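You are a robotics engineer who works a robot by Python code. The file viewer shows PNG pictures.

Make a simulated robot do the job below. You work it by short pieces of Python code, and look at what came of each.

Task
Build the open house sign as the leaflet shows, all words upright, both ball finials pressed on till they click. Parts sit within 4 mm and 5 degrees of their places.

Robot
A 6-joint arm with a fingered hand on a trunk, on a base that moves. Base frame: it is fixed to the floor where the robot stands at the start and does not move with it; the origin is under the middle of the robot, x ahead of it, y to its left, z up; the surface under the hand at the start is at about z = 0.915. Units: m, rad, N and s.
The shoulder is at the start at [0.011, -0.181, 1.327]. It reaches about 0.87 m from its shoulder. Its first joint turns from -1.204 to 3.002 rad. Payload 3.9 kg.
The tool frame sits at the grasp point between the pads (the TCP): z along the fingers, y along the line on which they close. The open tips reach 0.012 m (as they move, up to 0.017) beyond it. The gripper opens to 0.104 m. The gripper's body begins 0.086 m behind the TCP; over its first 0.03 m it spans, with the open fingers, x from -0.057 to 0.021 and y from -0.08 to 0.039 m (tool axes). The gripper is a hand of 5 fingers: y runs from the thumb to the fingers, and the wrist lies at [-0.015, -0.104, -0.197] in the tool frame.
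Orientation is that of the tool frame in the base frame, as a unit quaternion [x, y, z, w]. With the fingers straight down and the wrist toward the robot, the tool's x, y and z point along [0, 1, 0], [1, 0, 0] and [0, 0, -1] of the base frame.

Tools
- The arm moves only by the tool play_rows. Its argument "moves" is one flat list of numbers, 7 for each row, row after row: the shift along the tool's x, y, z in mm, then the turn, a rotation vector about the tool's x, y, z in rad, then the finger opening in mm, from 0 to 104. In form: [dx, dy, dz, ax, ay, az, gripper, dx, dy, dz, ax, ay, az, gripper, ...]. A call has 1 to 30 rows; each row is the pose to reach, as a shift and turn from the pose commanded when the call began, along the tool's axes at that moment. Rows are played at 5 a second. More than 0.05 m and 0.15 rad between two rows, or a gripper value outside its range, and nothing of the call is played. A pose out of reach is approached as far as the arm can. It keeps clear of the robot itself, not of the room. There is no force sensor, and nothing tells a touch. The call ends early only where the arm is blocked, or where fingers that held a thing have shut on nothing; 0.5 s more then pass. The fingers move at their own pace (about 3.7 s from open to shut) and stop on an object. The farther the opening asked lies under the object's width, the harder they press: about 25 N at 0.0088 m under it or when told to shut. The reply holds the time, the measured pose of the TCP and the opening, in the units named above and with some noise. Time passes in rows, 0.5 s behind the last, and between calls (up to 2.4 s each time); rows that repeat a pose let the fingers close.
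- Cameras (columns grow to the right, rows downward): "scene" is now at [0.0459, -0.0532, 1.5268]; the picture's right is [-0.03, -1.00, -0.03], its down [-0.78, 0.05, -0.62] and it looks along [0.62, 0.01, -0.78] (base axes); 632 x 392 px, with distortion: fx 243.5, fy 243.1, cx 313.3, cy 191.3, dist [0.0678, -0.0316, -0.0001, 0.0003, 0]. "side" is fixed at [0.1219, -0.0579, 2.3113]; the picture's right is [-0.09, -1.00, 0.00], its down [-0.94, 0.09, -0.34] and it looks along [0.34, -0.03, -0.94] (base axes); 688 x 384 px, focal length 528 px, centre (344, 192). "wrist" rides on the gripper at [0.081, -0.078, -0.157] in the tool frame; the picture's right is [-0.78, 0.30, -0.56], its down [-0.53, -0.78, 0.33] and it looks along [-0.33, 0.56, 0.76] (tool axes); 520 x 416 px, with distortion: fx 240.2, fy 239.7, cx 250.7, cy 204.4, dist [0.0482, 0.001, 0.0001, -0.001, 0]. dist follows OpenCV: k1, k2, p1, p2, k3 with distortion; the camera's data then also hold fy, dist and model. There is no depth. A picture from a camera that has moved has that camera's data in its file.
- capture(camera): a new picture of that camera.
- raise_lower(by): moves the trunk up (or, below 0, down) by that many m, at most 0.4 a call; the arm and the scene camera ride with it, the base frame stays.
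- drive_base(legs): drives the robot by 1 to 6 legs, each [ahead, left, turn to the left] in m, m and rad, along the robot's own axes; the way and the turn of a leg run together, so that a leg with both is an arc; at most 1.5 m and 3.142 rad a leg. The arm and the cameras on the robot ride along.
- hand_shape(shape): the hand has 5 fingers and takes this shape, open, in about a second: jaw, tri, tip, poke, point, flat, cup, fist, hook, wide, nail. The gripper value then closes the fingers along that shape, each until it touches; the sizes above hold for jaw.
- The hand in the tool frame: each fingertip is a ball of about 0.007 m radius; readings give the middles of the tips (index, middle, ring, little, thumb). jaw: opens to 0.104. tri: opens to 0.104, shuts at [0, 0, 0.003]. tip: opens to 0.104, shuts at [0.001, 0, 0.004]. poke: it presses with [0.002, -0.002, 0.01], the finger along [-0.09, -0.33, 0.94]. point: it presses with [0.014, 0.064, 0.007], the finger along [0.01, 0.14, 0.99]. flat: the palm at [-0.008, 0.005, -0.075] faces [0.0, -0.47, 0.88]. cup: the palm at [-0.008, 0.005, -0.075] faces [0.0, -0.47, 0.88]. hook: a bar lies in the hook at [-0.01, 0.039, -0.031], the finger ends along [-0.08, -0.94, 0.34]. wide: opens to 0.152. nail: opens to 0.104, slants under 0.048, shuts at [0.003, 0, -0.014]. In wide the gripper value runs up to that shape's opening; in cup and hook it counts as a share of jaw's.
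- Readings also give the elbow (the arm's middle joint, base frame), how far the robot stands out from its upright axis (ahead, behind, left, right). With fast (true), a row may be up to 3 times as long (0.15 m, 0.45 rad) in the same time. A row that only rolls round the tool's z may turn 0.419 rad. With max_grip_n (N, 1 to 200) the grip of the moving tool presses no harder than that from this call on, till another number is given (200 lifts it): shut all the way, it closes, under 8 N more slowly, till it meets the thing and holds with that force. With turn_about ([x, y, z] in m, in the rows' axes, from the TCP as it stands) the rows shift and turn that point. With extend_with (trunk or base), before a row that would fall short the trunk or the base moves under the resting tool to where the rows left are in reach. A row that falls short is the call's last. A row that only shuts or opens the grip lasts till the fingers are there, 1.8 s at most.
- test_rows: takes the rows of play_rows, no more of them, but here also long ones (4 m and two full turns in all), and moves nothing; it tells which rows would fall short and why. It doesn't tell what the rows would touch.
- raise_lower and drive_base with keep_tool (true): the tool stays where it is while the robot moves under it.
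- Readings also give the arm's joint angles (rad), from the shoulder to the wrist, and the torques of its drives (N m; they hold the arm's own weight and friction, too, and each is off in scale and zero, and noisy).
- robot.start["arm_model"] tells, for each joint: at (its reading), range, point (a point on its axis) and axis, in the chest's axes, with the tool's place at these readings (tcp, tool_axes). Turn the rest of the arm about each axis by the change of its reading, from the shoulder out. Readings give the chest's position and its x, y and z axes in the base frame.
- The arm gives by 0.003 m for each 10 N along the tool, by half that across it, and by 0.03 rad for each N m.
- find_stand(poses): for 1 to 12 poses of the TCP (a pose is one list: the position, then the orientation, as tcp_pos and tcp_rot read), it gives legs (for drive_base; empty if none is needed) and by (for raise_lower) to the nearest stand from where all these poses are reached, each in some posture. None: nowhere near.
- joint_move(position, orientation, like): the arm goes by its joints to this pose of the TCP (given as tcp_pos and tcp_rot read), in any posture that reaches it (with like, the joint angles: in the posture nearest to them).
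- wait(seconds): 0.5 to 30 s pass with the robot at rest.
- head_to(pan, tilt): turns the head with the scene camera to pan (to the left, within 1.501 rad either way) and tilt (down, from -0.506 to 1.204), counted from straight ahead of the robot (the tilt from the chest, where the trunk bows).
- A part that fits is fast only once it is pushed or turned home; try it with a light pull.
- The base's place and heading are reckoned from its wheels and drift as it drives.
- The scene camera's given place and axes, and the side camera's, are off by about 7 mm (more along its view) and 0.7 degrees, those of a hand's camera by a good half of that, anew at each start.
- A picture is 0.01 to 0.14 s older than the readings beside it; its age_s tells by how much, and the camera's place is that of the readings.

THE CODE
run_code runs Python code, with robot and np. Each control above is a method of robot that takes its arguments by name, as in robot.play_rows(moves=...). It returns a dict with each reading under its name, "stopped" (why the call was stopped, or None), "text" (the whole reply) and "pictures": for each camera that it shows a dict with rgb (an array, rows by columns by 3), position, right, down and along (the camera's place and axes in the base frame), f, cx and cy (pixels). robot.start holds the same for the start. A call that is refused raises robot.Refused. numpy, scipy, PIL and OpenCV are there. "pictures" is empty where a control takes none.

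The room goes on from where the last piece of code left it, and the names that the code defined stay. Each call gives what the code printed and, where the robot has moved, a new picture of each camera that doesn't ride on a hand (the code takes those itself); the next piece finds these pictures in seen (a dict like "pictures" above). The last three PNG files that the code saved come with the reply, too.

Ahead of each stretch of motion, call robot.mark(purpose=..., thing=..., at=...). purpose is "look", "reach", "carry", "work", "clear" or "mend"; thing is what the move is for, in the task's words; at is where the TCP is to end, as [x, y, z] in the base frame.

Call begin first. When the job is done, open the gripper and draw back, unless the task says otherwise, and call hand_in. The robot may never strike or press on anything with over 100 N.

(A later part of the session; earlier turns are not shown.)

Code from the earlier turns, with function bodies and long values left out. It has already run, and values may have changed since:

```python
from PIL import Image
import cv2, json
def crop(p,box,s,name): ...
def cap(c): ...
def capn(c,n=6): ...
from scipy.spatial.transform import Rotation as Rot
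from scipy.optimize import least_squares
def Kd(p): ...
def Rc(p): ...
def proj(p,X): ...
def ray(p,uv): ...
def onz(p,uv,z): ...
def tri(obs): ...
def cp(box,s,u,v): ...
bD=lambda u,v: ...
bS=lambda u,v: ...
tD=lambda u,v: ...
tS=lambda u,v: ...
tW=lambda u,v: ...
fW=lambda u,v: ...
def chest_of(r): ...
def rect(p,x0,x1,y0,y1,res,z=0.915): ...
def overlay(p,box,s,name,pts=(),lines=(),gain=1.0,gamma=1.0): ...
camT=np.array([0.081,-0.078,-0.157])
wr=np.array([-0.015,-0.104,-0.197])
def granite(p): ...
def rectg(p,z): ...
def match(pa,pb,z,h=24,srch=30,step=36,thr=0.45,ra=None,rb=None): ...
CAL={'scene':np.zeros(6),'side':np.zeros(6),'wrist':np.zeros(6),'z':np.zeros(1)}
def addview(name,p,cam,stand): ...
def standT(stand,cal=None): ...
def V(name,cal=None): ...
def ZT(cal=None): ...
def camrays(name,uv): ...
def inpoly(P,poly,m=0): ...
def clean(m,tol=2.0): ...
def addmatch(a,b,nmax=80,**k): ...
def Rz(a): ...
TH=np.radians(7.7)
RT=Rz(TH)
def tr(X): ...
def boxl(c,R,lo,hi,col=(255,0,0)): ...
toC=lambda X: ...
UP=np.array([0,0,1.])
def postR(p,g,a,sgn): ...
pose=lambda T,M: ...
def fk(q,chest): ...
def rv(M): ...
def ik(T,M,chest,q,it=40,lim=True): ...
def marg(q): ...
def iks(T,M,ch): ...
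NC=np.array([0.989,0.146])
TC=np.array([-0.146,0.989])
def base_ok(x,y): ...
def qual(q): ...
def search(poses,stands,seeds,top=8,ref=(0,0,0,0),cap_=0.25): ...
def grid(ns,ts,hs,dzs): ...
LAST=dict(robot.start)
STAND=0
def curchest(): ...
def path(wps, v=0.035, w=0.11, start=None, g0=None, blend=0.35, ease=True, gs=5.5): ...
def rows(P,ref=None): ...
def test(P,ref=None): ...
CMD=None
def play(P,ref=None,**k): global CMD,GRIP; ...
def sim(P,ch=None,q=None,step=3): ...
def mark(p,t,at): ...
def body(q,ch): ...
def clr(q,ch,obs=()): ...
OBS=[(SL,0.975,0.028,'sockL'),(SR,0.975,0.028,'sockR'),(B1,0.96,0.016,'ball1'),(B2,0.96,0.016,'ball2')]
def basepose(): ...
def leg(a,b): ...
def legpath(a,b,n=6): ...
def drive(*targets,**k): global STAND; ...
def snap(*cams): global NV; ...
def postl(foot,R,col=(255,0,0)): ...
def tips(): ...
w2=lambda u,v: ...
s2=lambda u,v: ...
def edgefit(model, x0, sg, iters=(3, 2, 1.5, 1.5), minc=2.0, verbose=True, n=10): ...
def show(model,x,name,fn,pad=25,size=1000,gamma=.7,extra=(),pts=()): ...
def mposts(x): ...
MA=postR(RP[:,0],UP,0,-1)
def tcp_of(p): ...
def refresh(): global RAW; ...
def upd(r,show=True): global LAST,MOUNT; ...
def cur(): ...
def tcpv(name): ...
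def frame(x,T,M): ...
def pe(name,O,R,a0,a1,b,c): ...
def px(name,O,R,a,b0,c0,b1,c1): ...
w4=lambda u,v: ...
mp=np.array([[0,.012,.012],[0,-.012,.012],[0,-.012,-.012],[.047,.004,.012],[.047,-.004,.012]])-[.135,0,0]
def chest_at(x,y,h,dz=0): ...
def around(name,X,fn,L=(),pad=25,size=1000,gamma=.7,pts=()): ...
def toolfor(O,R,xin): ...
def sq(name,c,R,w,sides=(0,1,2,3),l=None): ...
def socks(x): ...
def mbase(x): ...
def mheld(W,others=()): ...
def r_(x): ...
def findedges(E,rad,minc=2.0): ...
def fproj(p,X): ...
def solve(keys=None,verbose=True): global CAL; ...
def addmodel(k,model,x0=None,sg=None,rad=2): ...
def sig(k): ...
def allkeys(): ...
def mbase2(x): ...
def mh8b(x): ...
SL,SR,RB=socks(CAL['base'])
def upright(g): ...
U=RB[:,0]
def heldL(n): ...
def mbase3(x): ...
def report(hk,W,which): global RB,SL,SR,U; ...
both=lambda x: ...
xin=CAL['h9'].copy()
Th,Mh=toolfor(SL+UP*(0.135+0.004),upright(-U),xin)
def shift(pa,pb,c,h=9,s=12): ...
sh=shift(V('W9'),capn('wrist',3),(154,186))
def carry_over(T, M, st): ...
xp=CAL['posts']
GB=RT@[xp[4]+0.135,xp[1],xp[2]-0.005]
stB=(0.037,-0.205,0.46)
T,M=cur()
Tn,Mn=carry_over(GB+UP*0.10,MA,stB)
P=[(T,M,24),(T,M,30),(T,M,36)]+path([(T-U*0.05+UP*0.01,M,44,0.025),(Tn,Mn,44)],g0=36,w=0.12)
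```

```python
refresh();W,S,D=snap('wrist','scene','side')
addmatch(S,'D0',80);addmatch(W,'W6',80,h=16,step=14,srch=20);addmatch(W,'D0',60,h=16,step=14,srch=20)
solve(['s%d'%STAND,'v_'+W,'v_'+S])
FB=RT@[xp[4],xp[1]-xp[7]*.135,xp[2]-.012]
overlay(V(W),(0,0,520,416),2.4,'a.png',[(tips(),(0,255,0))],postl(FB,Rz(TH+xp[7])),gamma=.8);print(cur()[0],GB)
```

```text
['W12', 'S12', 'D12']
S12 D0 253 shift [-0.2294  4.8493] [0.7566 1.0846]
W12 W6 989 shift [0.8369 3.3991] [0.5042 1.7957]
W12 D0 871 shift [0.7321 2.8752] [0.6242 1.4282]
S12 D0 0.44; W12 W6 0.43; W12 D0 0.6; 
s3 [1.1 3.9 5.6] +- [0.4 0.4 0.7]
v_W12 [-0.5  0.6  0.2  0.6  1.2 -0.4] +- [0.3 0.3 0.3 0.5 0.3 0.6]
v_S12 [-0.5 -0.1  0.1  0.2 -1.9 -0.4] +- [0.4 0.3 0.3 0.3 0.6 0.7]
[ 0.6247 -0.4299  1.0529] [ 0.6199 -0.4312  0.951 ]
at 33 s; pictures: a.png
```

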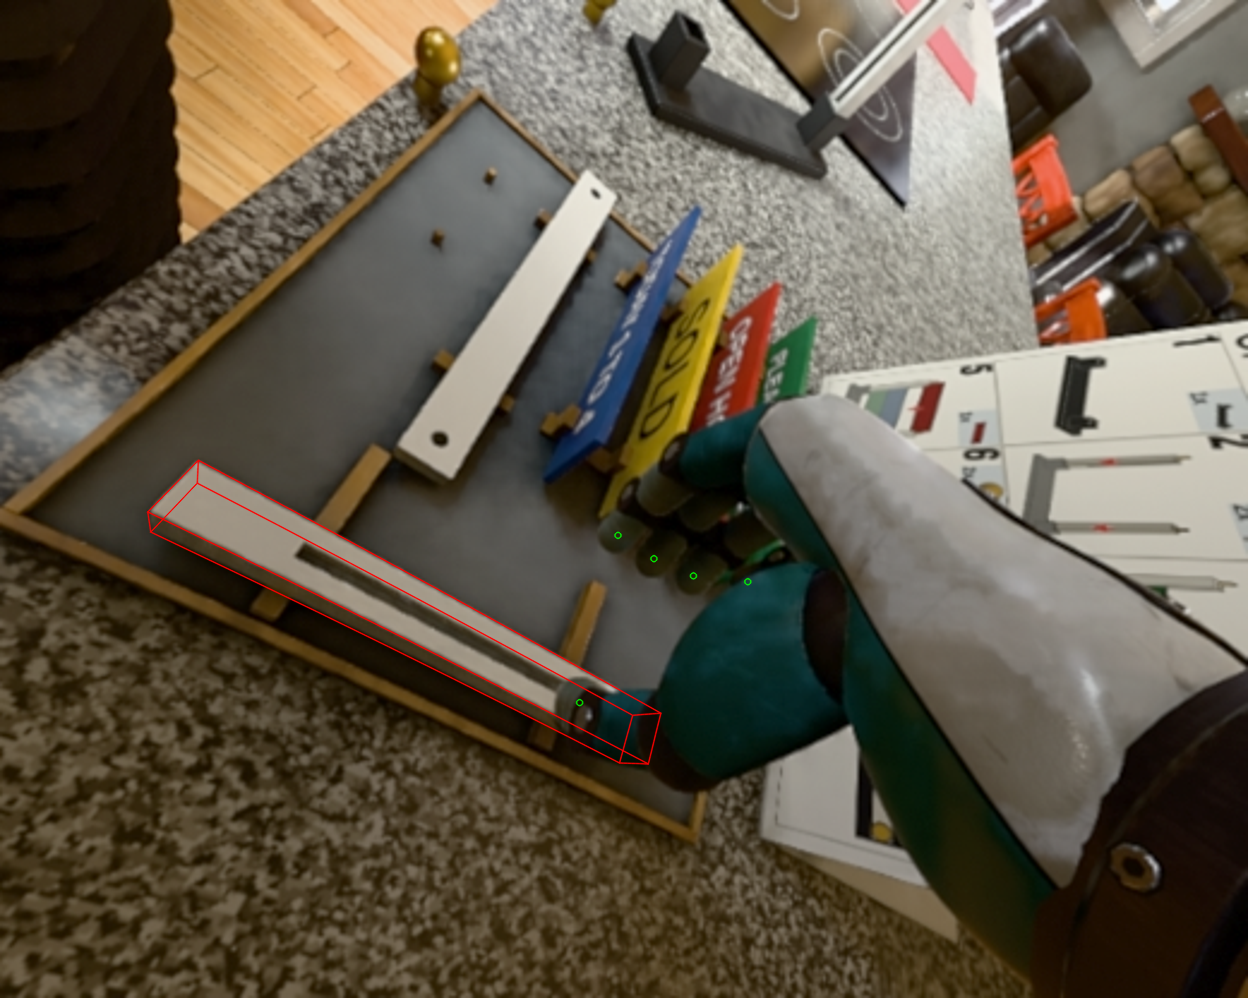

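```python
X,e=tri([(V('D0'),[598/3,270+278/3]),(V('S0'),[598/3,240+293/3]),(V('S7'),[286,279])]);print(X,e,NC@X[:2])
Hh=onz(V('S0'),[[500/3,240+342/3],[400/3,240+370/3],[300/3,240+388/3],[200/3,240+395/3]],X[2]);print(Hh,Hh[:,:2]@NC)
im=rect(V('S7'),-0.8,0.6,-0.4,1.4,0.002,0.0)
for st in[(-0.16,0.53),(-0.1,0.25)]: cv2.circle(im,(int((1.4-st[1])/.002),int((0.6-st[0])/.002)),145,(255,0,0),2)
Image.fromarray(im).save('a.png');print(LAST['stands out'])
TILT=Rot.from_rotvec([0.0,0.004,0]).as_matrix()
OB2=OBS+[(SL,1.19,0.018,'postL')]
for dh in(0,0.012):
  Tp,Mp=toolfor(SR+UP*(0.135+dh-0.045),upright(U),xin)
  o=search([(Tp,Mp),(Tp+UP*0.085,Mp)],grid([-.1,-.08],np.arange(.3,.66,.03),np.arange(.3,1.,.05),[0,-.04]),[[.7,.5,0,.7,-1.2,-1.7,0]],0,ref=(*basepose(),0),cap_=.3)
  for e in o[:5]+[e for e in o if e[2][3]==0][:5]:
    ch=chest_at(*e[2]);print(dh,'m %.2f'%e[1],np.round(e[2],3),np.round(e[3][0],2),np.round(e[3][1],2),clr(e[3][0],ch,OB2))
```

```text
[0.2484 0.4775 0.2875] [2.6, 1.1, 1.5] 0.31540007723298663
[[0.1964 0.5984 0.2875]
 [0.1698 0.7261 0.2875]
 [0.1537 0.8568 0.2875]
 [0.1478 0.9953 0.2875]] [0.2816 0.274  0.2771 0.2915]
[0.484, 0.309, 0.287, 0.615]
0 m 0.23 [-0.167  0.582  0.6   -0.04 ] [ 0.68  0.66  0.    0.58 -1.03 -1.68  0.15] [ 0.7   0.73  0.    0.8  -1.03 -1.75 -0.08] (0.047, 'wrist-postL')
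0 m 0.22 [-0.162  0.552  0.55  -0.04 ] [ 0.75  0.55  0.    0.57 -1.13 -1.71  0.14] [ 0.77  0.61  0.    0.78 -1.14 -1.76 -0.1 ] (0.047, 'wrist-postL')
0 m 0.24 [-0.175  0.641  0.75  -0.04 ] [ 0.42  0.91  0.    0.6  -0.7  -1.64  0.21] [ 0.35  1.05  0.    0.84 -0.59 -1.77  0.04] (0.047, 'wrist-postL')
0 m 0.23 [-0.171  0.611  0.7   -0.04 ] [ 0.51  0.82  0.    0.64 -0.82 -1.69  0.17] [ 0.5   0.93  0.    0.86 -0.78 -1.78 -0.03] (0.047, 'wrist-postL')
0 m 0.21 [-0.162  0.552  0.6   -0.04 ] [ 0.67  0.61  0.    0.65 -1.06 -1.75  0.12] [ 0.7   0.68  0.    0.85 -1.07 -1.8  -0.11] (0.047, 'wrist-postL')
0 m 0.18 [-0.158  0.522  0.6    0.   ] [ 0.69  0.54  0.    0.54 -1.09 -1.75  0.23] [ 0.68  0.6   0.    0.81 -1.1  -1.83 -0.03] (0.047, 'wrist-postL')
0 m 0.19 [-0.162  0.552  0.65   0.   ] [ 0.62  0.64  0.    0.56 -0.99 -1.73  0.24] [ 0.59  0.72  0.    0.83 -0.97 -1.82 -0.01] (0.047, 'wrist-postL')
0 m 0.19 [-0.167  0.582  0.7    0.   ] [ 0.54  0.73  0.    0.56 -0.88 -1.69  0.25] [ 0.48  0.84  0.    0.84 -0.82 -1.81  0.03] (0.047, 'wrist-postL')
0 m 0.18 [-0.171  0.611  0.75   0.   ] [ 0.46  0.82  0.    0.53 -0.76 -1.65  0.29] [ 0.35  0.96  0.    0.84 -0.65 -1.8   0.09] (0.047, 'wrist-postL')
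0 m 0.13 [-0.149  0.463  0.55   0.   ] [ 0.78  0.39  0.    0.5  -1.21 -1.82  0.24] [ 0.77  0.44  0.    0.78 -1.25 -1.88 -0.04] (0.047, 'wrist-postL')
0.012 m 0.26 [-0.171  0.611  0.65  -0.04 ] [ 0.61  0.77  0.    0.61 -0.92 -1.66  0.14] [ 0.62  0.86  0.    0.81 -0.9  -1.74 -0.08] (0.047, 'wrist-postL')
0.012 m 0.25 [-0.167  0.582  0.6   -0.04 ] [ 0.68  0.67  0.    0.62 -1.03 -1.7   0.11] [ 0.71  0.74  0.    0.82 -1.03 -1.75 -0.11] (0.047, 'wrist-postL')
0.012 m 0.24 [-0.162  0.552  0.55  -0.04 ] [ 0.75  0.56  0.    0.61 -1.13 -1.72  0.1 ] [ 0.78  0.62  0.    0.8  -1.15 -1.77 -0.13] (0.047, 'wrist-postL')
0.012 m 0.23 [-0.158  0.522  0.5   -0.04 ] [ 0.81  0.45  0.    0.58 -1.22 -1.75  0.11] [ 0.85  0.5   0.    0.77 -1.25 -1.78 -0.13] (0.047, 'wrist-postL')
0.012 m 0.20 [-0.158  0.522  0.55  -0.04 ] [ 0.74  0.52  0.    0.66 -1.16 -1.78  0.08] [ 0.79  0.57  0.    0.84 -1.19 -1.81 -0.15] (0.047, 'wrist-postL')
0.012 m 0.19 [-0.162  0.552  0.6    0.   ] [ 0.69  0.59  0.    0.54 -1.06 -1.71  0.21] [ 0.68  0.66  0.    0.8  -1.06 -1.79 -0.04] (0.047, 'wrist-postL')
0.012 m 0.19 [-0.167  0.582  0.65   0.   ] [ 0.62  0.69  0.    0.54 -0.96 -1.68  0.23] [ 0.59  0.78  0.    0.81 -0.93 -1.78 -0.01] (0.047, 'wrist-postL')
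0.012 m 0.16 [-0.154  0.493  0.55   0.   ] [ 0.76  0.44  0.    0.54 -1.18 -1.79  0.2 ] [ 0.76  0.49  0.    0.79 -1.21 -1.84 -0.06] (0.047, 'wrist-postL')
0.012 m 0.17 [-0.158  0.522  0.6    0.   ] [ 0.68  0.55  0.    0.59 -1.09 -1.77  0.19] [ 0.68  0.61  0.    0.83 -1.1  -1.84 -0.06] (0.047, 'wrist-postL')
0.012 m 0.18 [-0.162  0.552  0.65   0.   ] [ 0.6   0.65  0.    0.61 -0.98 -1.75  0.2 ] [ 0.59  0.73  0.    0.86 -0.97 -1.83 -0.04] (0.047, 'wrist-postL')
at 33 s; pictures: a.png
```

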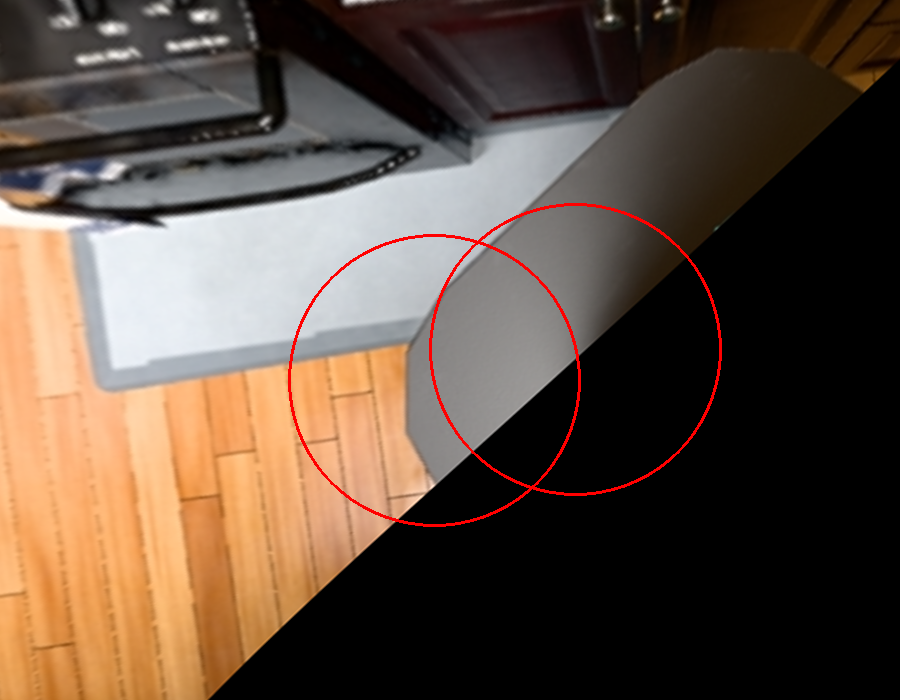

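```python
GB=RT@[xp[4]+0.138,xp[1],xp[2]-0.0065]
MB=Rz(-0.0)@MA
mark('reach','second post',GB)
P=path([(GB+UP*0.03,MB,38,0.03),(GB,MB,36,0.015)])+[(GB,MB,30),(GB,MB,24),(GB,MB,12),(GB,MB,12)];test(P)
play(P);print(LAST['fingertips'])
W,=snap('wrist');T,M=cur();O,R=frame(xin+[0.003,0,0,0,0,0],T,M)
overlay(V(W),(0,80,400,380),3,'a.png',[(tips(),(0,255,0))],postl(O-R[:,0]*.135,R),gamma=.7);
```

```text
11 rows: every row is in reach

t 36.7 stop None tcp [ 0.622  -0.4321  0.949 ] w 0.0213 q [0.319, 0.909, 0.0, 1.395, 1.497, -1.625, -1.3] tau [10.6, 11.87, 0.0, 4.77, -0.16, 0.35, -0.14]
   err mm [-0.8 -1.3 -0.5] deg [ 0.08 -0.14 -0.14]
[[0.0044, 0.0192, 0.0034], [-0.0104, 0.0185, 0.004], [-0.0264, 0.0172, 0.0], [-0.042, 0.0168, -0.0125], [0.0021, -0.0134, 0.002]]
['W13']
at 37 s; pictures: scene, side, a.png
```

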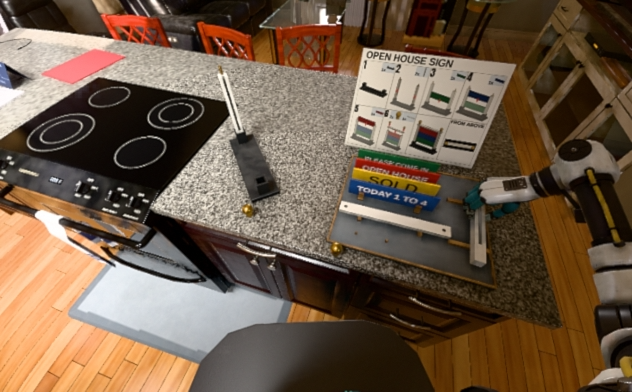

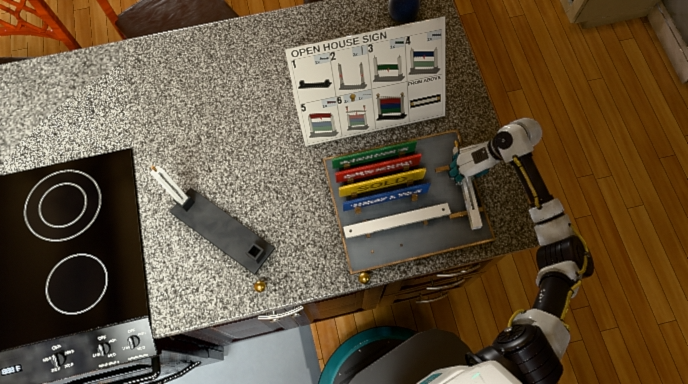

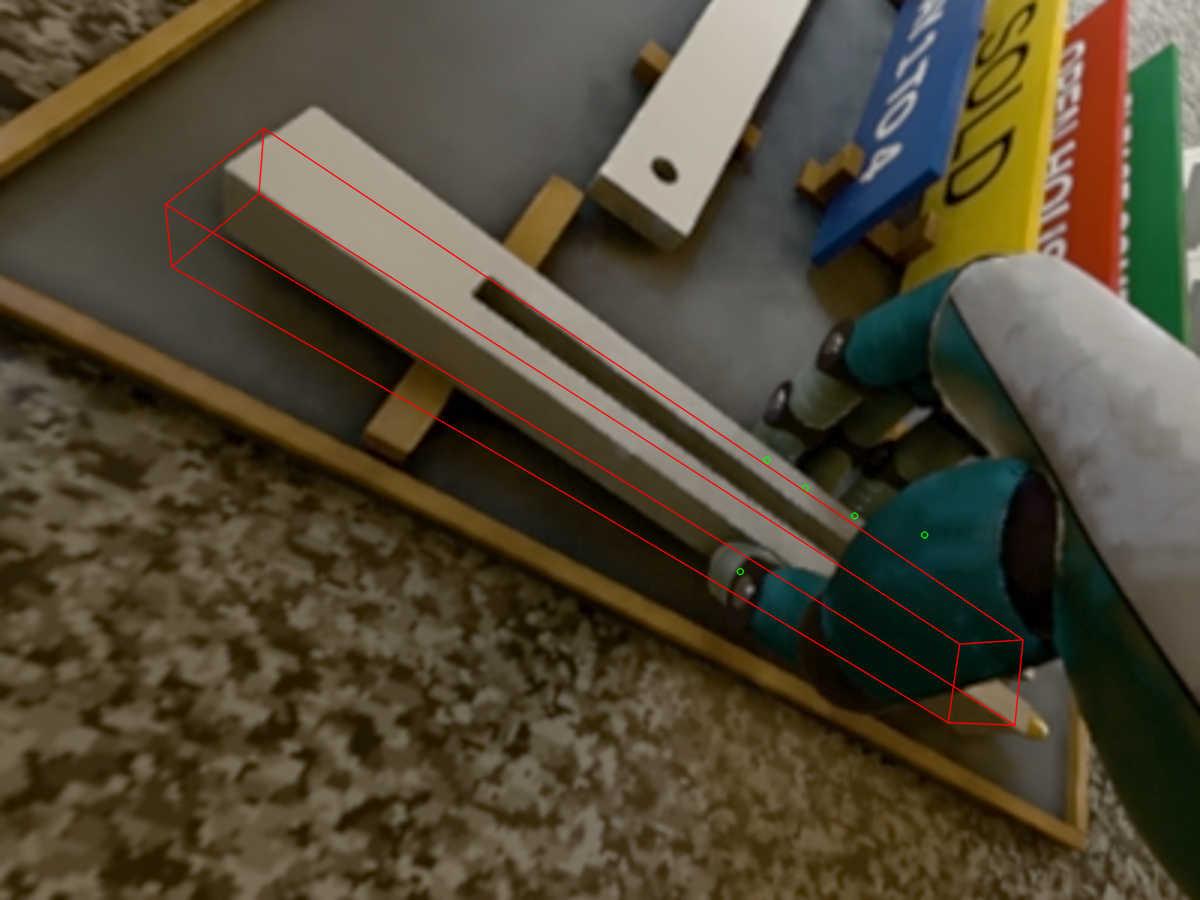

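```python
refresh();xin2=xin+[0.002,0,0,0.01,-0.015,0]
stR=(*(NC*-0.06+TC*0.57),0.6);print(stR)
Tp,Mp=toolfor(SR+UP*(0.135-0.045),upright(U),xin2)
for tl in(0,0.02,0.035):
    ch=chest_at(*stR);Rt=Rot.from_rotvec(-tl*np.r_[TC,0]).as_matrix();b=np.r_[stR[:2],0];ch=(b+Rt@(ch[0]-b),Rt@ch[1])
    print(tl,[(np.round(q,2),round(n,4)) for q,n in(ik(Tp+UP*dz,Mp,ch,[.7,.5,0,.7,-1.1,-1.7,0]) for dz in(0,.06))])
Tc,Mc=carry_over(Tp+[0,-0.04,0.10],Rz(0.22)@Mp,stR)
T,M=cur();ch=curchest();qa,_=ik(T+UP*0.09,M,ch,LAST['joint angles']);qc,n=ik(Tc,Mc,ch,[.7,.5,0,.7,-1.1,-1.7,0]);print(qa,qc,n)
wps=[(T+UP*0.02,M,12,0.014),(T+UP*0.09,M,12)]
for s in(.25,.5,.75,1):
    t_,m_,_,_=fk(qa+(qc-qa)*s,ch);wps.append((t_+UP*0.0*np.sin(np.pi*s),m_,12))
P=path(wps,w=0.135);test(P)
q=np.array(LAST['joint angles'])
for T_,M_,_ in P[::2]:
    q,n=ik(T_,M_,ch,q);O,R=frame(xin2,T_,M_);print('foot',np.round(O-R[:,0]*.137,3),'pin',np.round(O+R[:,0]*.13,3),np.round(q,2),round(n,4))
a=basepose();via=(-0.1,0.25,0.55)
for b in np.vstack([legpath(a,via,3),legpath(via,stR,3)]):
    R_=Rz(b[2]-a[2]);f=lambda X:np.round(np.r_[b[:2],0]+R_@(X-[a[0],a[1],0]),3)
    print(np.round(b,3),'tcp',f(Tc),'wrist',f(Tc+Mc@wr),'cam',f(Tc+Mc@camT),'fe',f(body(qc,ch)[2][0]),'elb',f(body(qc,ch)[0][0]))
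```

```text
(np.float64(-0.14256), np.float64(0.55497), 0.6)
0 [(array([ 0.56,  0.6 ,  0.  ,  0.71, -0.99, -1.77,  0.18]), np.float64(0.0)), (array([ 0.56,  0.66,  0.  ,  0.89, -0.98, -1.83,  0.01]), np.float64(0.0))]
0.02 [(array([ 0.73,  0.57,  0.  ,  0.41, -1.07, -1.67,  0.28]), np.float64(0.0)), (array([ 0.68,  0.62,  0.  ,  0.66, -1.05, -1.75,  0.08]), np.float64(0.0))]
0.035 [(array([ 1.02,  0.55,  0.  ,  0.03, -1.22, -1.55,  0.5 ]), np.float64(0.0498)), (array([ 0.82,  0.59,  0.  ,  0.43, -1.12, -1.68,  0.17]), np.float64(0.0))]
[ 0.3479  1.0813  0.      1.5492  1.6798 -1.6584 -1.1305] [ 0.3029  0.8375  0.      1.2915 -0.779  -1.8049 -0.1241] 8.84829397052771e-08
25 rows: every row is in reach

foot [ 0.48  -0.446  0.942] pin [ 0.746 -0.419  0.946] [ 0.29  0.94  0.    1.43  1.53 -1.61 -1.28] 0.0
foot [ 0.48  -0.446  0.98 ] pin [ 0.746 -0.419  0.983] [ 0.3   1.01  0.    1.49  1.6  -1.62 -1.21] 0.0
foot [ 0.484 -0.454  1.023] pin [ 0.75  -0.44   1.027] [ 0.33  1.09  0.    1.56  1.63 -1.64 -1.1 ] 0.0001
foot [ 0.497 -0.478  1.01 ] pin [ 0.762 -0.51   1.019] [ 0.3   1.1   0.    1.56  1.42 -1.63 -0.97] 0.0
foot [ 0.514 -0.505  0.991] pin [ 0.769 -0.581  1.015] [ 0.32  1.05  0.    1.51  1.13 -1.68 -0.88] 0.0
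foot [ 0.527 -0.53   0.98 ] pin [ 0.763 -0.643  1.035] [ 0.3   1.03  0.    1.51  0.9  -1.69 -0.76] 0.0
foot [ 0.54  -0.559  0.971] pin [ 0.75  -0.698  1.062] [ 0.3   1.    0.    1.48  0.65 -1.72 -0.66] 0.0
foot [ 0.553 -0.59   0.965] pin [ 0.73  -0.74   1.098] [ 0.31  0.96  0.    1.44  0.38 -1.74 -0.58] 0.0
foot [ 0.564 -0.618  0.968] pin [ 0.702 -0.761  1.146] [ 0.29  0.93  0.    1.43  0.12 -1.77 -0.47] 0.0
foot [ 0.575 -0.653  0.974] pin [ 0.673 -0.773  1.191] [ 0.31  0.9   0.    1.38 -0.14 -1.77 -0.38] 0.0
foot [ 0.583 -0.678  0.988] pin [ 0.642 -0.758  1.236] [ 0.3   0.87  0.    1.36 -0.4  -1.79 -0.28] 0.0
foot [ 0.591 -0.705  1.012] pin [ 0.61  -0.734  1.277] [ 0.3   0.84  0.    1.33 -0.65 -1.8  -0.18] 0.0001
foot [ 0.594 -0.72   1.027] pin [ 0.594 -0.72   1.294] [ 0.3   0.84  0.    1.29 -0.78 -1.8  -0.12] 0.0
[ 0.    -0.052  0.497] tcp [ 0.568 -0.545  1.17 ] wrist [ 0.592 -0.324  1.19 ] cam [ 0.589 -0.369  1.093] fe [ 0.598 -0.321  1.129] elb [ 0.3   -0.387  1.118]
[-0.048  0.1    0.524] tcp [ 0.533 -0.378  1.17 ] wrist [ 0.55  -0.157  1.19 ] cam [ 0.549 -0.202  1.093] fe [ 0.556 -0.154  1.129] elb [ 0.261 -0.228  1.118]
[-0.1   0.25  0.55] tcp [ 0.493 -0.212  1.17 ] wrist [0.505 0.01  1.19 ] cam [ 0.504 -0.036  1.093] fe [0.511 0.012 1.129] elb [ 0.218 -0.069  1.118]
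[-0.112  0.352  0.567] tcp [ 0.488 -0.101  1.17 ] wrist [0.496 0.122 1.19 ] cam [0.497 0.076 1.093] fe [0.502 0.125 1.129] elb [0.21  0.038 1.118]
[-0.127  0.454  0.583] tcp [0.481 0.011 1.17 ] wrist [0.486 0.233 1.19 ] cam [0.487 0.188 1.093] fe [0.492 0.236 1.129] elb [0.201 0.145 1.118]
[-0.143  0.555  0.6  ] tcp [0.473 0.123 1.17 ] wrist [0.474 0.345 1.19 ] cam [0.475 0.3   1.093] fe [0.479 0.348 1.129] elb [0.191 0.252 1.118]
at 37 s; pictures: scene, side
```

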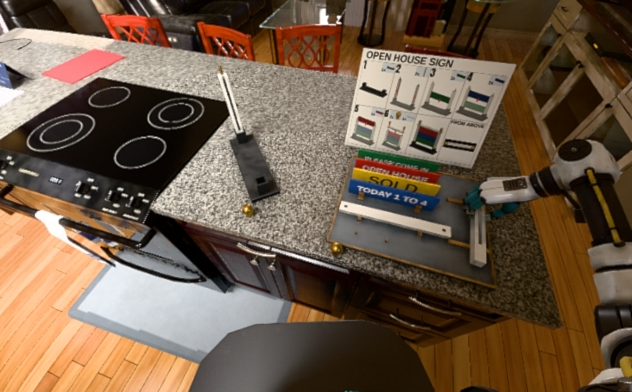

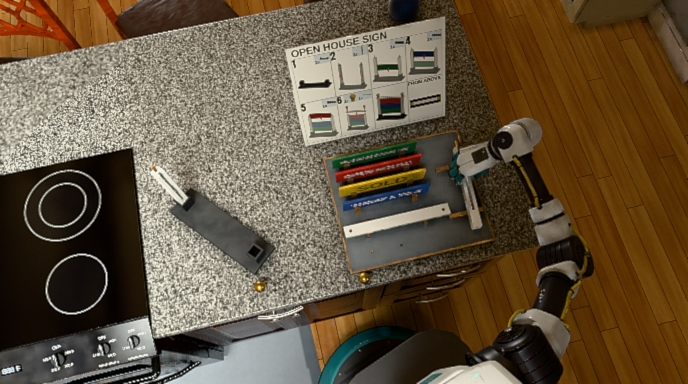

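```python
stR=(*(NC*-0.058+TC*0.565),0.63)
wps=[(T+UP*0.02,M,12,0.014),(T+UP*0.09,M,12)]
for s in(.25,.5,.75,1):
    t_,m_,_,_=fk(qa+(qc-qa)*s,ch);wps.append((t_+UP*0.02*np.sin(np.pi*s),m_,12))
P=path(wps,w=0.135);r=robot.test_rows(moves=rows(P));print(r['text'][:200]);assert 'every row is in reach' in r['text']
mark('carry','second post',Tp)
r=play(P);print(LAST['fingertips']);assert r['stopped'] is None and r['grip_width']>0.018
W,S=snap('wrist','scene');T,M=cur();O,R=frame(xin2,T,M)
overlay(V(W),(0,0,520,416),2,'a.png',[(tips(),(0,255,0))],postl(O-R[:,0]*.135,R),gamma=.7);
```

```text
every row is in reach
fingertips at the last pose, as now bent (base frame): [[0.61, -0.731, 1.164], [0.611, -0.731, 1.18], [0.611, -0.727, 1.196], [0.619, -0.718, 1.211], [0.584, -0.71, 1.168]]
t 42.3 stop None tcp [ 0.6037 -0.7113  1.1696] w 0.0211 q [0.33, 0.813, 0.0, 1.262, -0.808, -1.782, -0.126] tau [10.06, 13.32, 0.1, 5.96, -1.24, 0.19, -0.25]
   err mm [ 5.   1.3 -0.2] deg [-0.05 -0.14  0.5 ]
[[0.0067, 0.0191, 0.0036], [-0.0104, 0.0185, 0.004], [-0.028, 0.0181, -0.0001], [-0.042, 0.0168, -0.0125], [0.0002, -0.0143, 0.0019]]
['W14', 'S14']
at 42 s; pictures: scene, side, a.png
```

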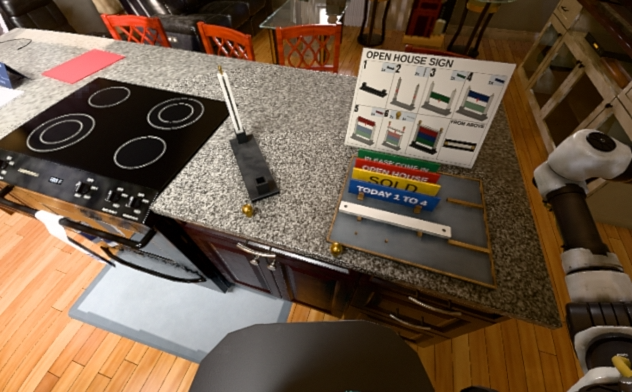

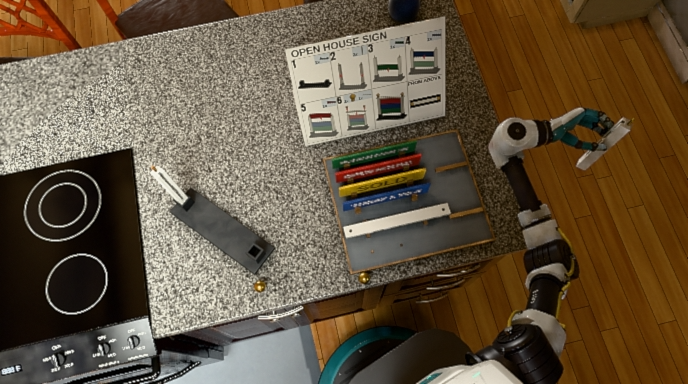

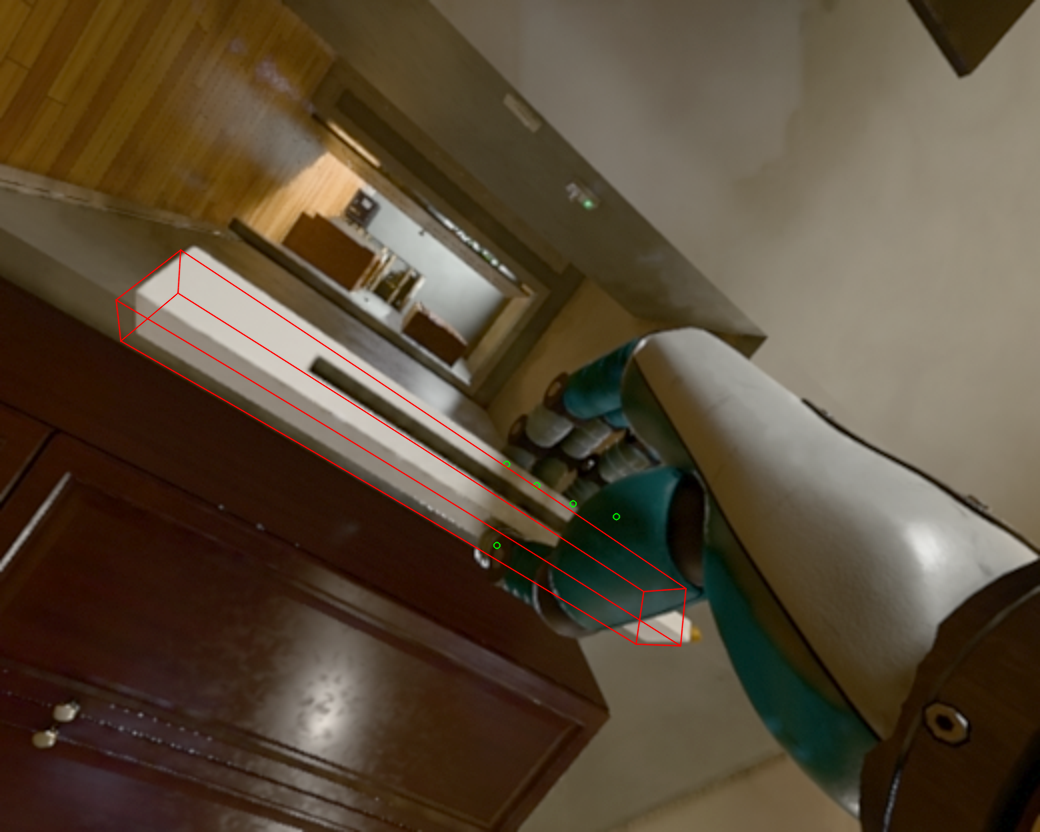

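```python
refresh();mark('carry','second post',Tp)
drive(stR);print(LAST['fingertips'])
```

```text
t 47.0 stop None tcp [0.5005 0.1128 1.1712] w 0.0209 q [0.469, 0.757, 0.0, 0.983, -0.871, -1.616, -0.068] tau [11.77, 12.22, 0.65, 6.08, -1.32, 0.21, -0.08]
base [-0.1109  0.5417  0.5906] chest [-0.1762, 0.536, 1.3285] [-0.0273, 0.0101, 0.9996]
[[0.006, 0.0175, 0.004], [-0.0112, 0.018, 0.0031], [-0.028, 0.0181, -0.0001], [-0.042, 0.0168, -0.0125], [0.0005, -0.0149, 0.0023]]
at 47 s; pictures: scene, side
```

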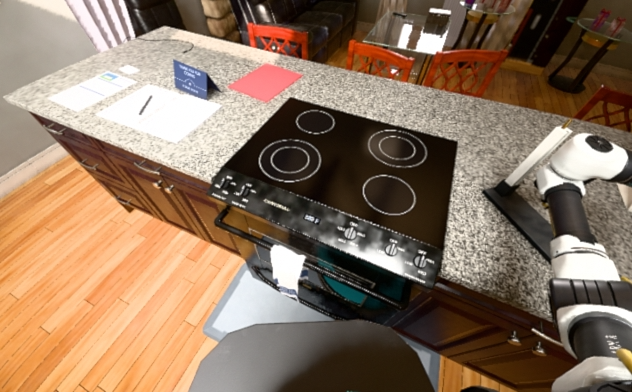

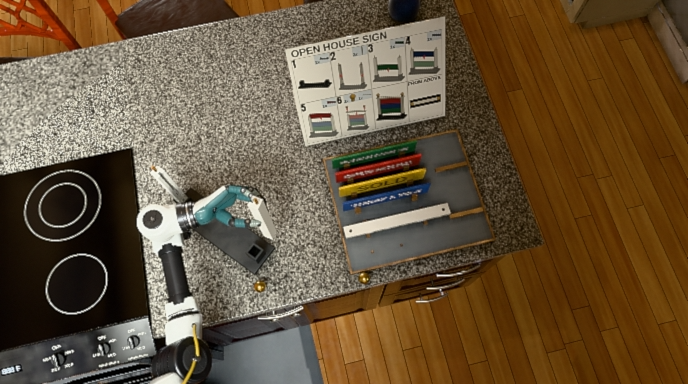

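```python
refresh();W,S,D=snap('wrist','scene','side')
addmatch(S,'D0',100);addmatch(W,'W7',80,h=16,step=12,srch=20);addmatch(W,'D0',60,h=16,step=12,srch=20)
solve(['s%d'%STAND,'v_'+W,'v_'+S]);print(cur()[0],basepose())
xin2=np.array([.002,.002,.007,.085,-3.15,-.02])
T,M=cur();O,R=frame(xin2,T,M);L=postl(O-R[:,0]*.135,R)+[(np.array(e[1:]),(0,255,255)) for e in sq('',SR,RB,.0245)]
overlay(V(W),(0,0,520,416),2.4,'a.png',[],L,gamma=.8)
XX=np.vstack([l[0] for l in L]);around(S,XX,'b.png',L);around(D,XX,'c.png',L);
```

```text
['W15', 'S15', 'D15']
S15 D0 139 shift [-5.1604 -0.9303] [0.6246 1.0313]
W15 W7 39 shift [-3.9335 -3.7161] [0.1344 0.5071]
W15 D0 39 shift [-3.929  -3.8433] [0.4769 0.9741]
S15 D0 0.39; W15 W7 0.45; W15 D0 0.47; 
s4 [-2.4  0.8  9.2] +- [0.5 0.5 0.8]
v_W15 [-0.   0.2 -0.2 -1.5  1.1 -0.4] +- [0.3 0.4 0.3 0.8 0.7 0.9]
v_S15 [ 0.2 -0.   0.1  0.2 -0.7  0.3] +- [0.4 0.4 0.4 0.3 0.5 0.6]
[0.4967 0.1103 1.1712] [-0.1163  0.537   0.5942]
S15 (559, 148, 632, 290) 7
D15 (220, 170, 302, 282) 8
at 47 s; pictures: a.png, b.png, c.png
```

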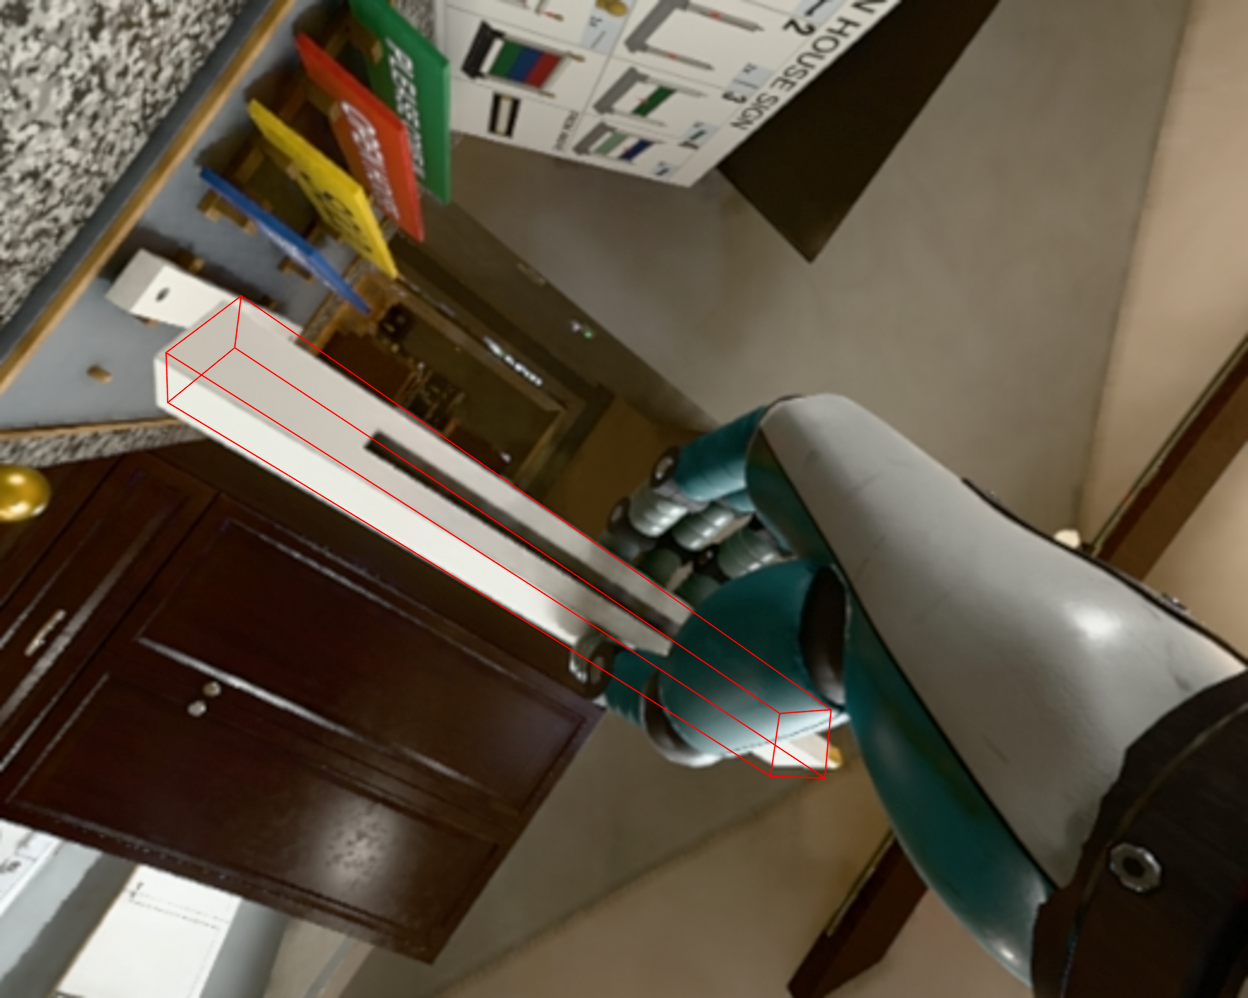

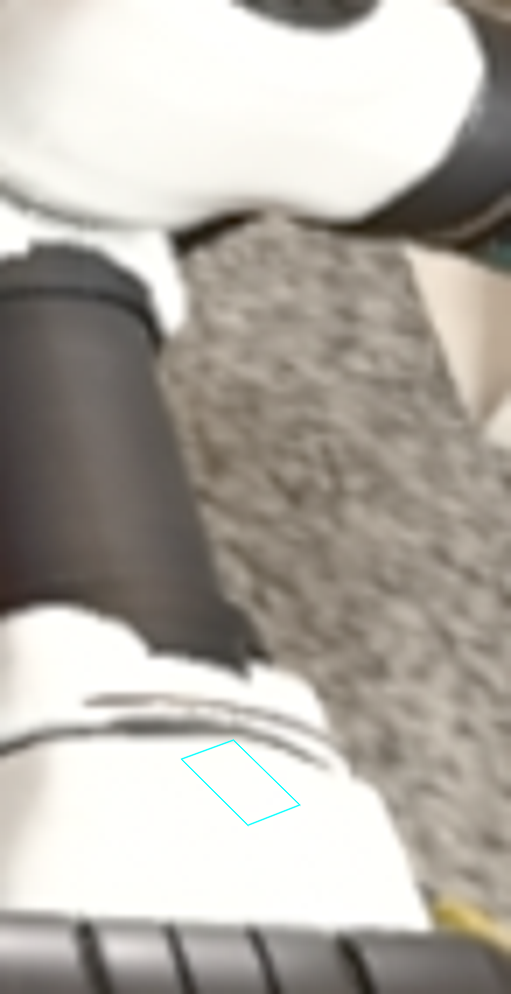

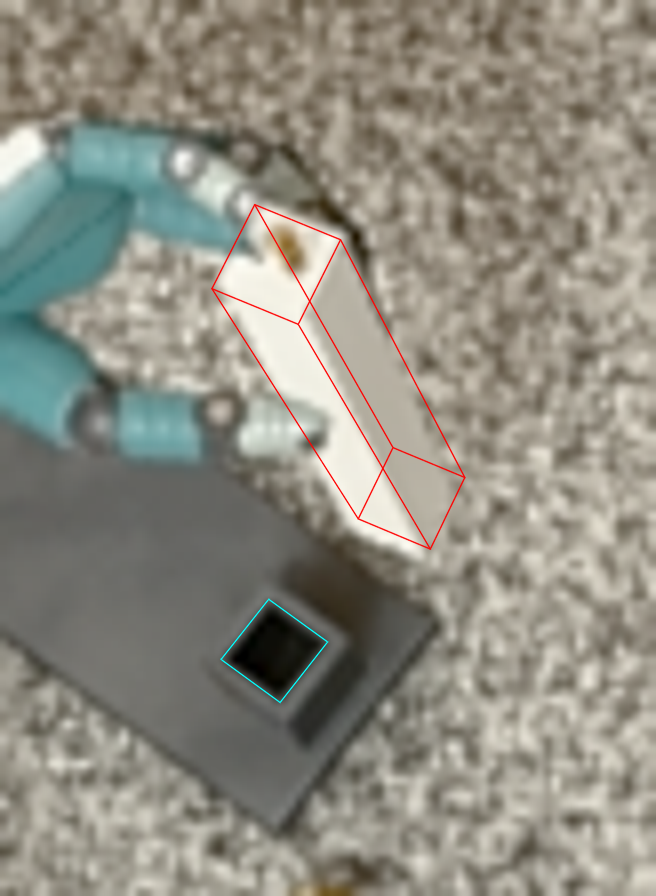

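```python
def heldR(n,a0=0.0):
    W,D='W%d'%n,'D%d'%n;m=mheld(W,[(D,a0+0.01,.22,-1,-1),(D,a0+0.01,.22,1,-1),(D,a0+0.0,.07,-1,1)])
    def f(x):
        O,R=frame(x,*tcpv(W));return m(x)+[pe(W,O,R,.05,.13,-.27,1),pe(W,O,R,.05,.13,.27,1)][:0]+[px(D,O,R,.236,1,-1,1,1)]
    return f
uv=np.array([w2(230,304),w2(156,358),w2(158,407),w2(378,432),w2(365,447)])
T,M=tcpv(W)
def r_(x):
    O,R=frame(x,T,M);return np.r_[(proj(V(W),O+mp@R.T)-uv).ravel(),(x-xin2)[:3]/.001,(x-xin2)[3:]/.05]
x1=least_squares(r_,xin2).x
addmodel('h15',heldR(15),x1,[.002]*3+[.04]*3,2);solve(['h15'],False);addmodel('h15',heldR(15),rad=1.2);solve(['h15'])
xin=CAL['h15'].copy();show(heldR(15),xin,W,'a.png')
Th,Mh=toolfor(SR+UP*(0.135+0.009),upright(U),xin)
P=path([(Th+UP*0.02,Mh,12,0.02),(Th,Mh,12,0.01)],w=0.08);q=sim(P+[(Th-UP*0.057,Mh,12)]);test(P+[(Th-UP*0.057,Mh,12)]);print(clr(q,curchest(),OB2))
```

```text
h15 W15:0.2 W15:-0.1 W15:-0.2 W15:0.2 W15:0.2 D15:-0.3 D15:0.3 D15:0.2 D15:0.2
h15 [    2.8     2.2     5.7    41.9 -3147.7   -11.7] +- [0.1 0.1 0.3 2.6 3.6 8.5]
W15 (38, 98, 276, 280) 4
0 [0.495 0.114 1.169] [ 0.47  0.76  0.    0.99 -0.87 -1.64 -0.07] m 0.37  elbow [0.2  0.29 1.14]
3 [0.475 0.151 1.147] [ 0.58  0.65  0.    0.84 -1.   -1.76 -0.  ] m 0.24  elbow [0.21 0.33 1.13]
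6 [0.47  0.162 1.123] [ 0.61  0.61  0.    0.75 -1.02 -1.78  0.07] m 0.22  elbow [0.21 0.35 1.13]
8 [0.47  0.162 1.064] [ 0.64  0.56  0.    0.53 -1.04 -1.71  0.26] m 0.29  elbow [0.22 0.37 1.13]
9 rows: every row is in reach

(0.049, 'cam-counter')
at 47 s; pictures: scene, side, a.png
```

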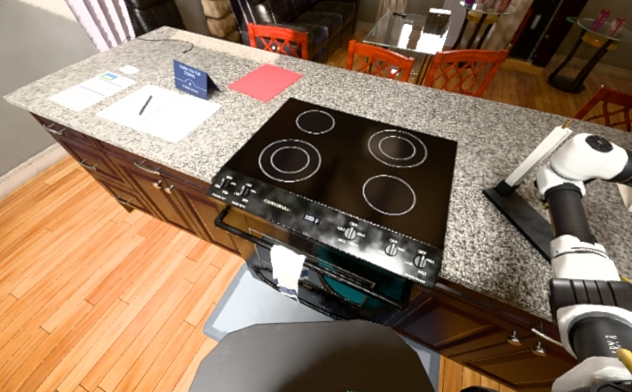

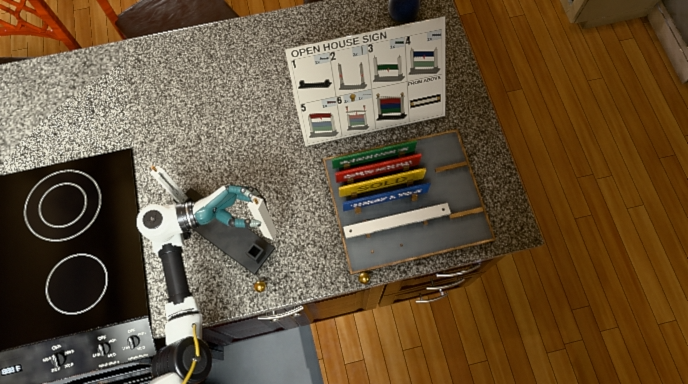

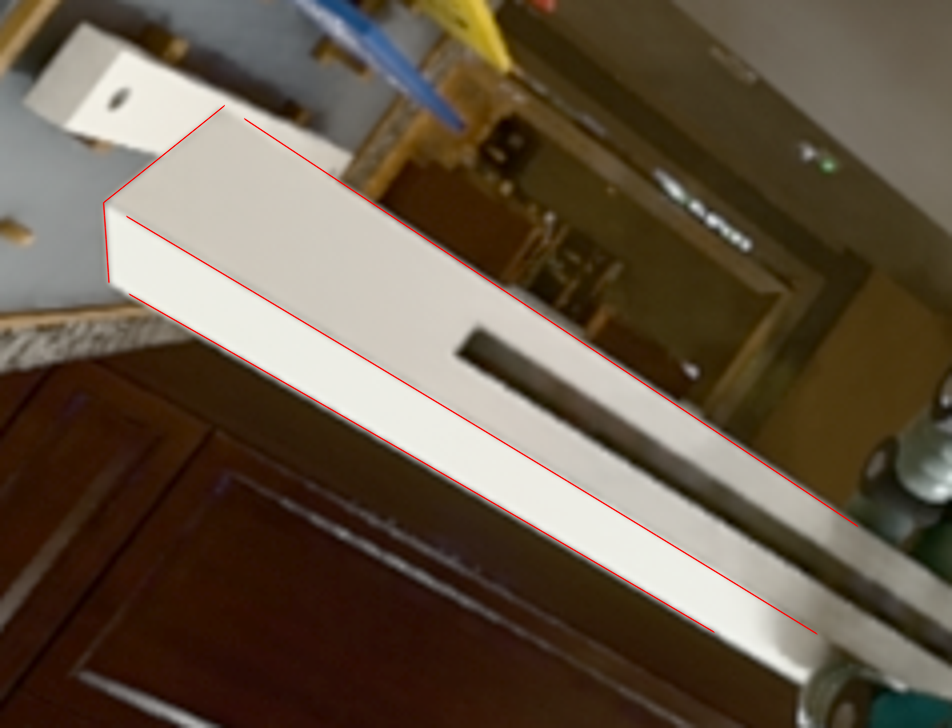

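```python
mark('carry','second post',Th-UP*0.054);play(P)
```

```text
t 49.7 stop None tcp [0.4715 0.1599 1.1211] w 0.0209 q [0.627, 0.6, 0.0, 0.698, -1.031, -1.768, 0.098] tau [13.4, 10.43, 0.66, 7.7, -1.27, 0.01, 0.0]
   err mm [ 1.7 -1.8 -0.3] deg [0.   0.19 0.07]
at 50 s; pictures: scene, side
```

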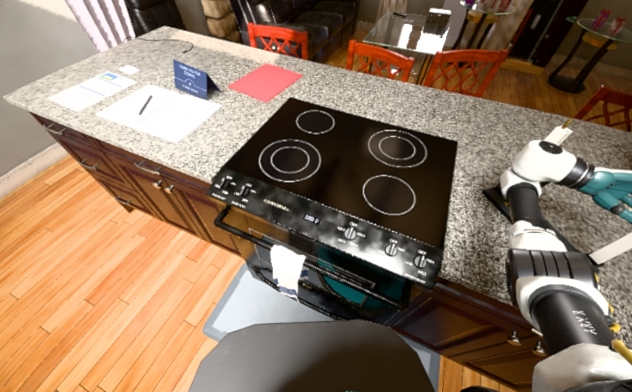

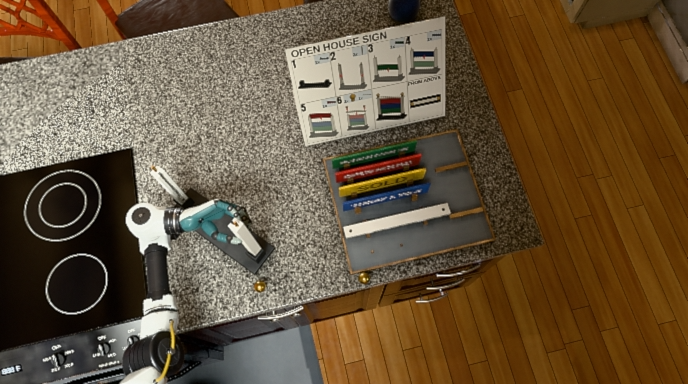

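```python
refresh();W,D=snap('wrist','side');print(cur()[0])
def mbase4(x):
    L,Rr,R=socks(x);w=x[6]/2
    E=mbase3(x)+sq('W16',Rr,R,x[5],(0,1))
    E+=[('W16',Rr+R@[a*w,b*w,-.002],Rr+R@[a*w,b*w,-dd]) for a,b,dd in((1,-1,.04),(-1,1,.025))]
    return E
addmodel('h16',heldR(16),xin,[.0007]*3+[.012]*3,2);addmodel('base',mbase4,rad=3)
ks=['h16','v_W16','s4','v_S15','v_W15','h15']
solve(ks,False);addmodel('h16',heldR(16),rad=1.2);addmodel('base',mbase4,rad=1.2);solve(allkeys(),False);solve(ks)
report('h16','W16','R')
both=lambda x:mbase4(CAL['base'])+heldR(16)(CAL['h16'])
show(both,0,'W16','a.png',size=1300);show(both,0,'D16','b.png',pad=15,extra=[(np.array(e[1:]),(0,255,255)) for e in sq('',SR,RB,.0245)],gamma=1);overlay(V(D),(120,150,290,300),6,'c.png');
```

```text
['W16', 'D16']
[0.4715 0.1599 1.1211]
S15 D0 0.39; W15 W7 0.31; W15 D0 0.3; 
 base S0:-0.3 S0:0.3 S0:0.3 S0:-0.8 S0:0.2 S0:0.3 S0:0.3 S0:-0.0 S1:-0.3 S1:-1.3 S1:0.2 S1:-0.6 S1:0.3 S1:-0.1 S1:0.3 S1:0.3 S7:-0.2 S7:0.2 S7:0.2 S7:-0.5 S7:0.1 S7:0.2 S7:0.2 S7:- D0:-0.4 D0:-0.0 D0:-0.2 D0:0.2 D0:0.2 D0:0.1 D0:0.0 D0:0.1 W7:0.1 W7:-0.1 W7:-0.1 W7:-0.1 S0:0.2 S7:0.3 D0:-0.7 D0:-0.0 W7:-0.0 W7:0.2 W7:-0.1 W7:-0.1 W7:0.1 W7:-0.2 W8:0.6 W8:-0.3 W8:0.3 W8:-0.2 S8:-0.1 S8:0.2 S8:0.3 S8:- S8:0.1 W8:0.1 W8:-0.2 S7:0.2 S7:0.3 S8:0.2 S8:0.1 W9:0.1 W9:-0.2 S9:0.1 S9:0.2 S9:0.3 S9:- W9:0.0 W9:-0.1 S9:0.2 S9:0.1 W16:0.2 W16:-0.1 W16:-0.1 W16:-0.1
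 h15 W15:0.2 W15:-0.1 W15:-0.2 W15:0.3 W15:0.2 D15:-0.3 D15:0.3 D15:0.1 D15:0.1
 h16 W16:0.0 W16:-0.1 W16:-0.1 W16:0.3 W16:0.3 D16:1.2 D16:-0.1 D16:0.1 D16:0.1
h16 [    4.2     2.      4.7    64.4 -3145.8    -0.7] +- [0.2 0.3 0.4 2.9 4.4 7.2]
v_W16 [-0.5 -0.5 -0.2  0.7 -1.1 -0.1] +- [0.3 0.3 0.3 1.1 1.1 1. ]
s4 [-2.6  0.5  8.9] +- [0.3 0.3 0.7]
v_S15 [ 0.1  0.   0.1  0.2 -0.5  0.2] +- [0.3 0.4 0.4 0.3 0.4 0.6]
v_W15 [-0.2  0.3  0.2 -1.6  1.1 -0.5] +- [0.3 0.3 0.3 0.8 0.6 0.7]
h15 [    2.7     2.      5.9    40.9 -3147.7   -10.2] +- [0.2 0.3 0.5 2.6 3.7 8.6]
foot-socket [ 0.6469 -3.8688  6.9395] rot [-0.6756  0.0249  0.4558]
W16 (0, 28, 277, 281) 4
D16 (218, 201, 275, 272) 14
at 50 s; pictures: a.png, b.png, c.png
```

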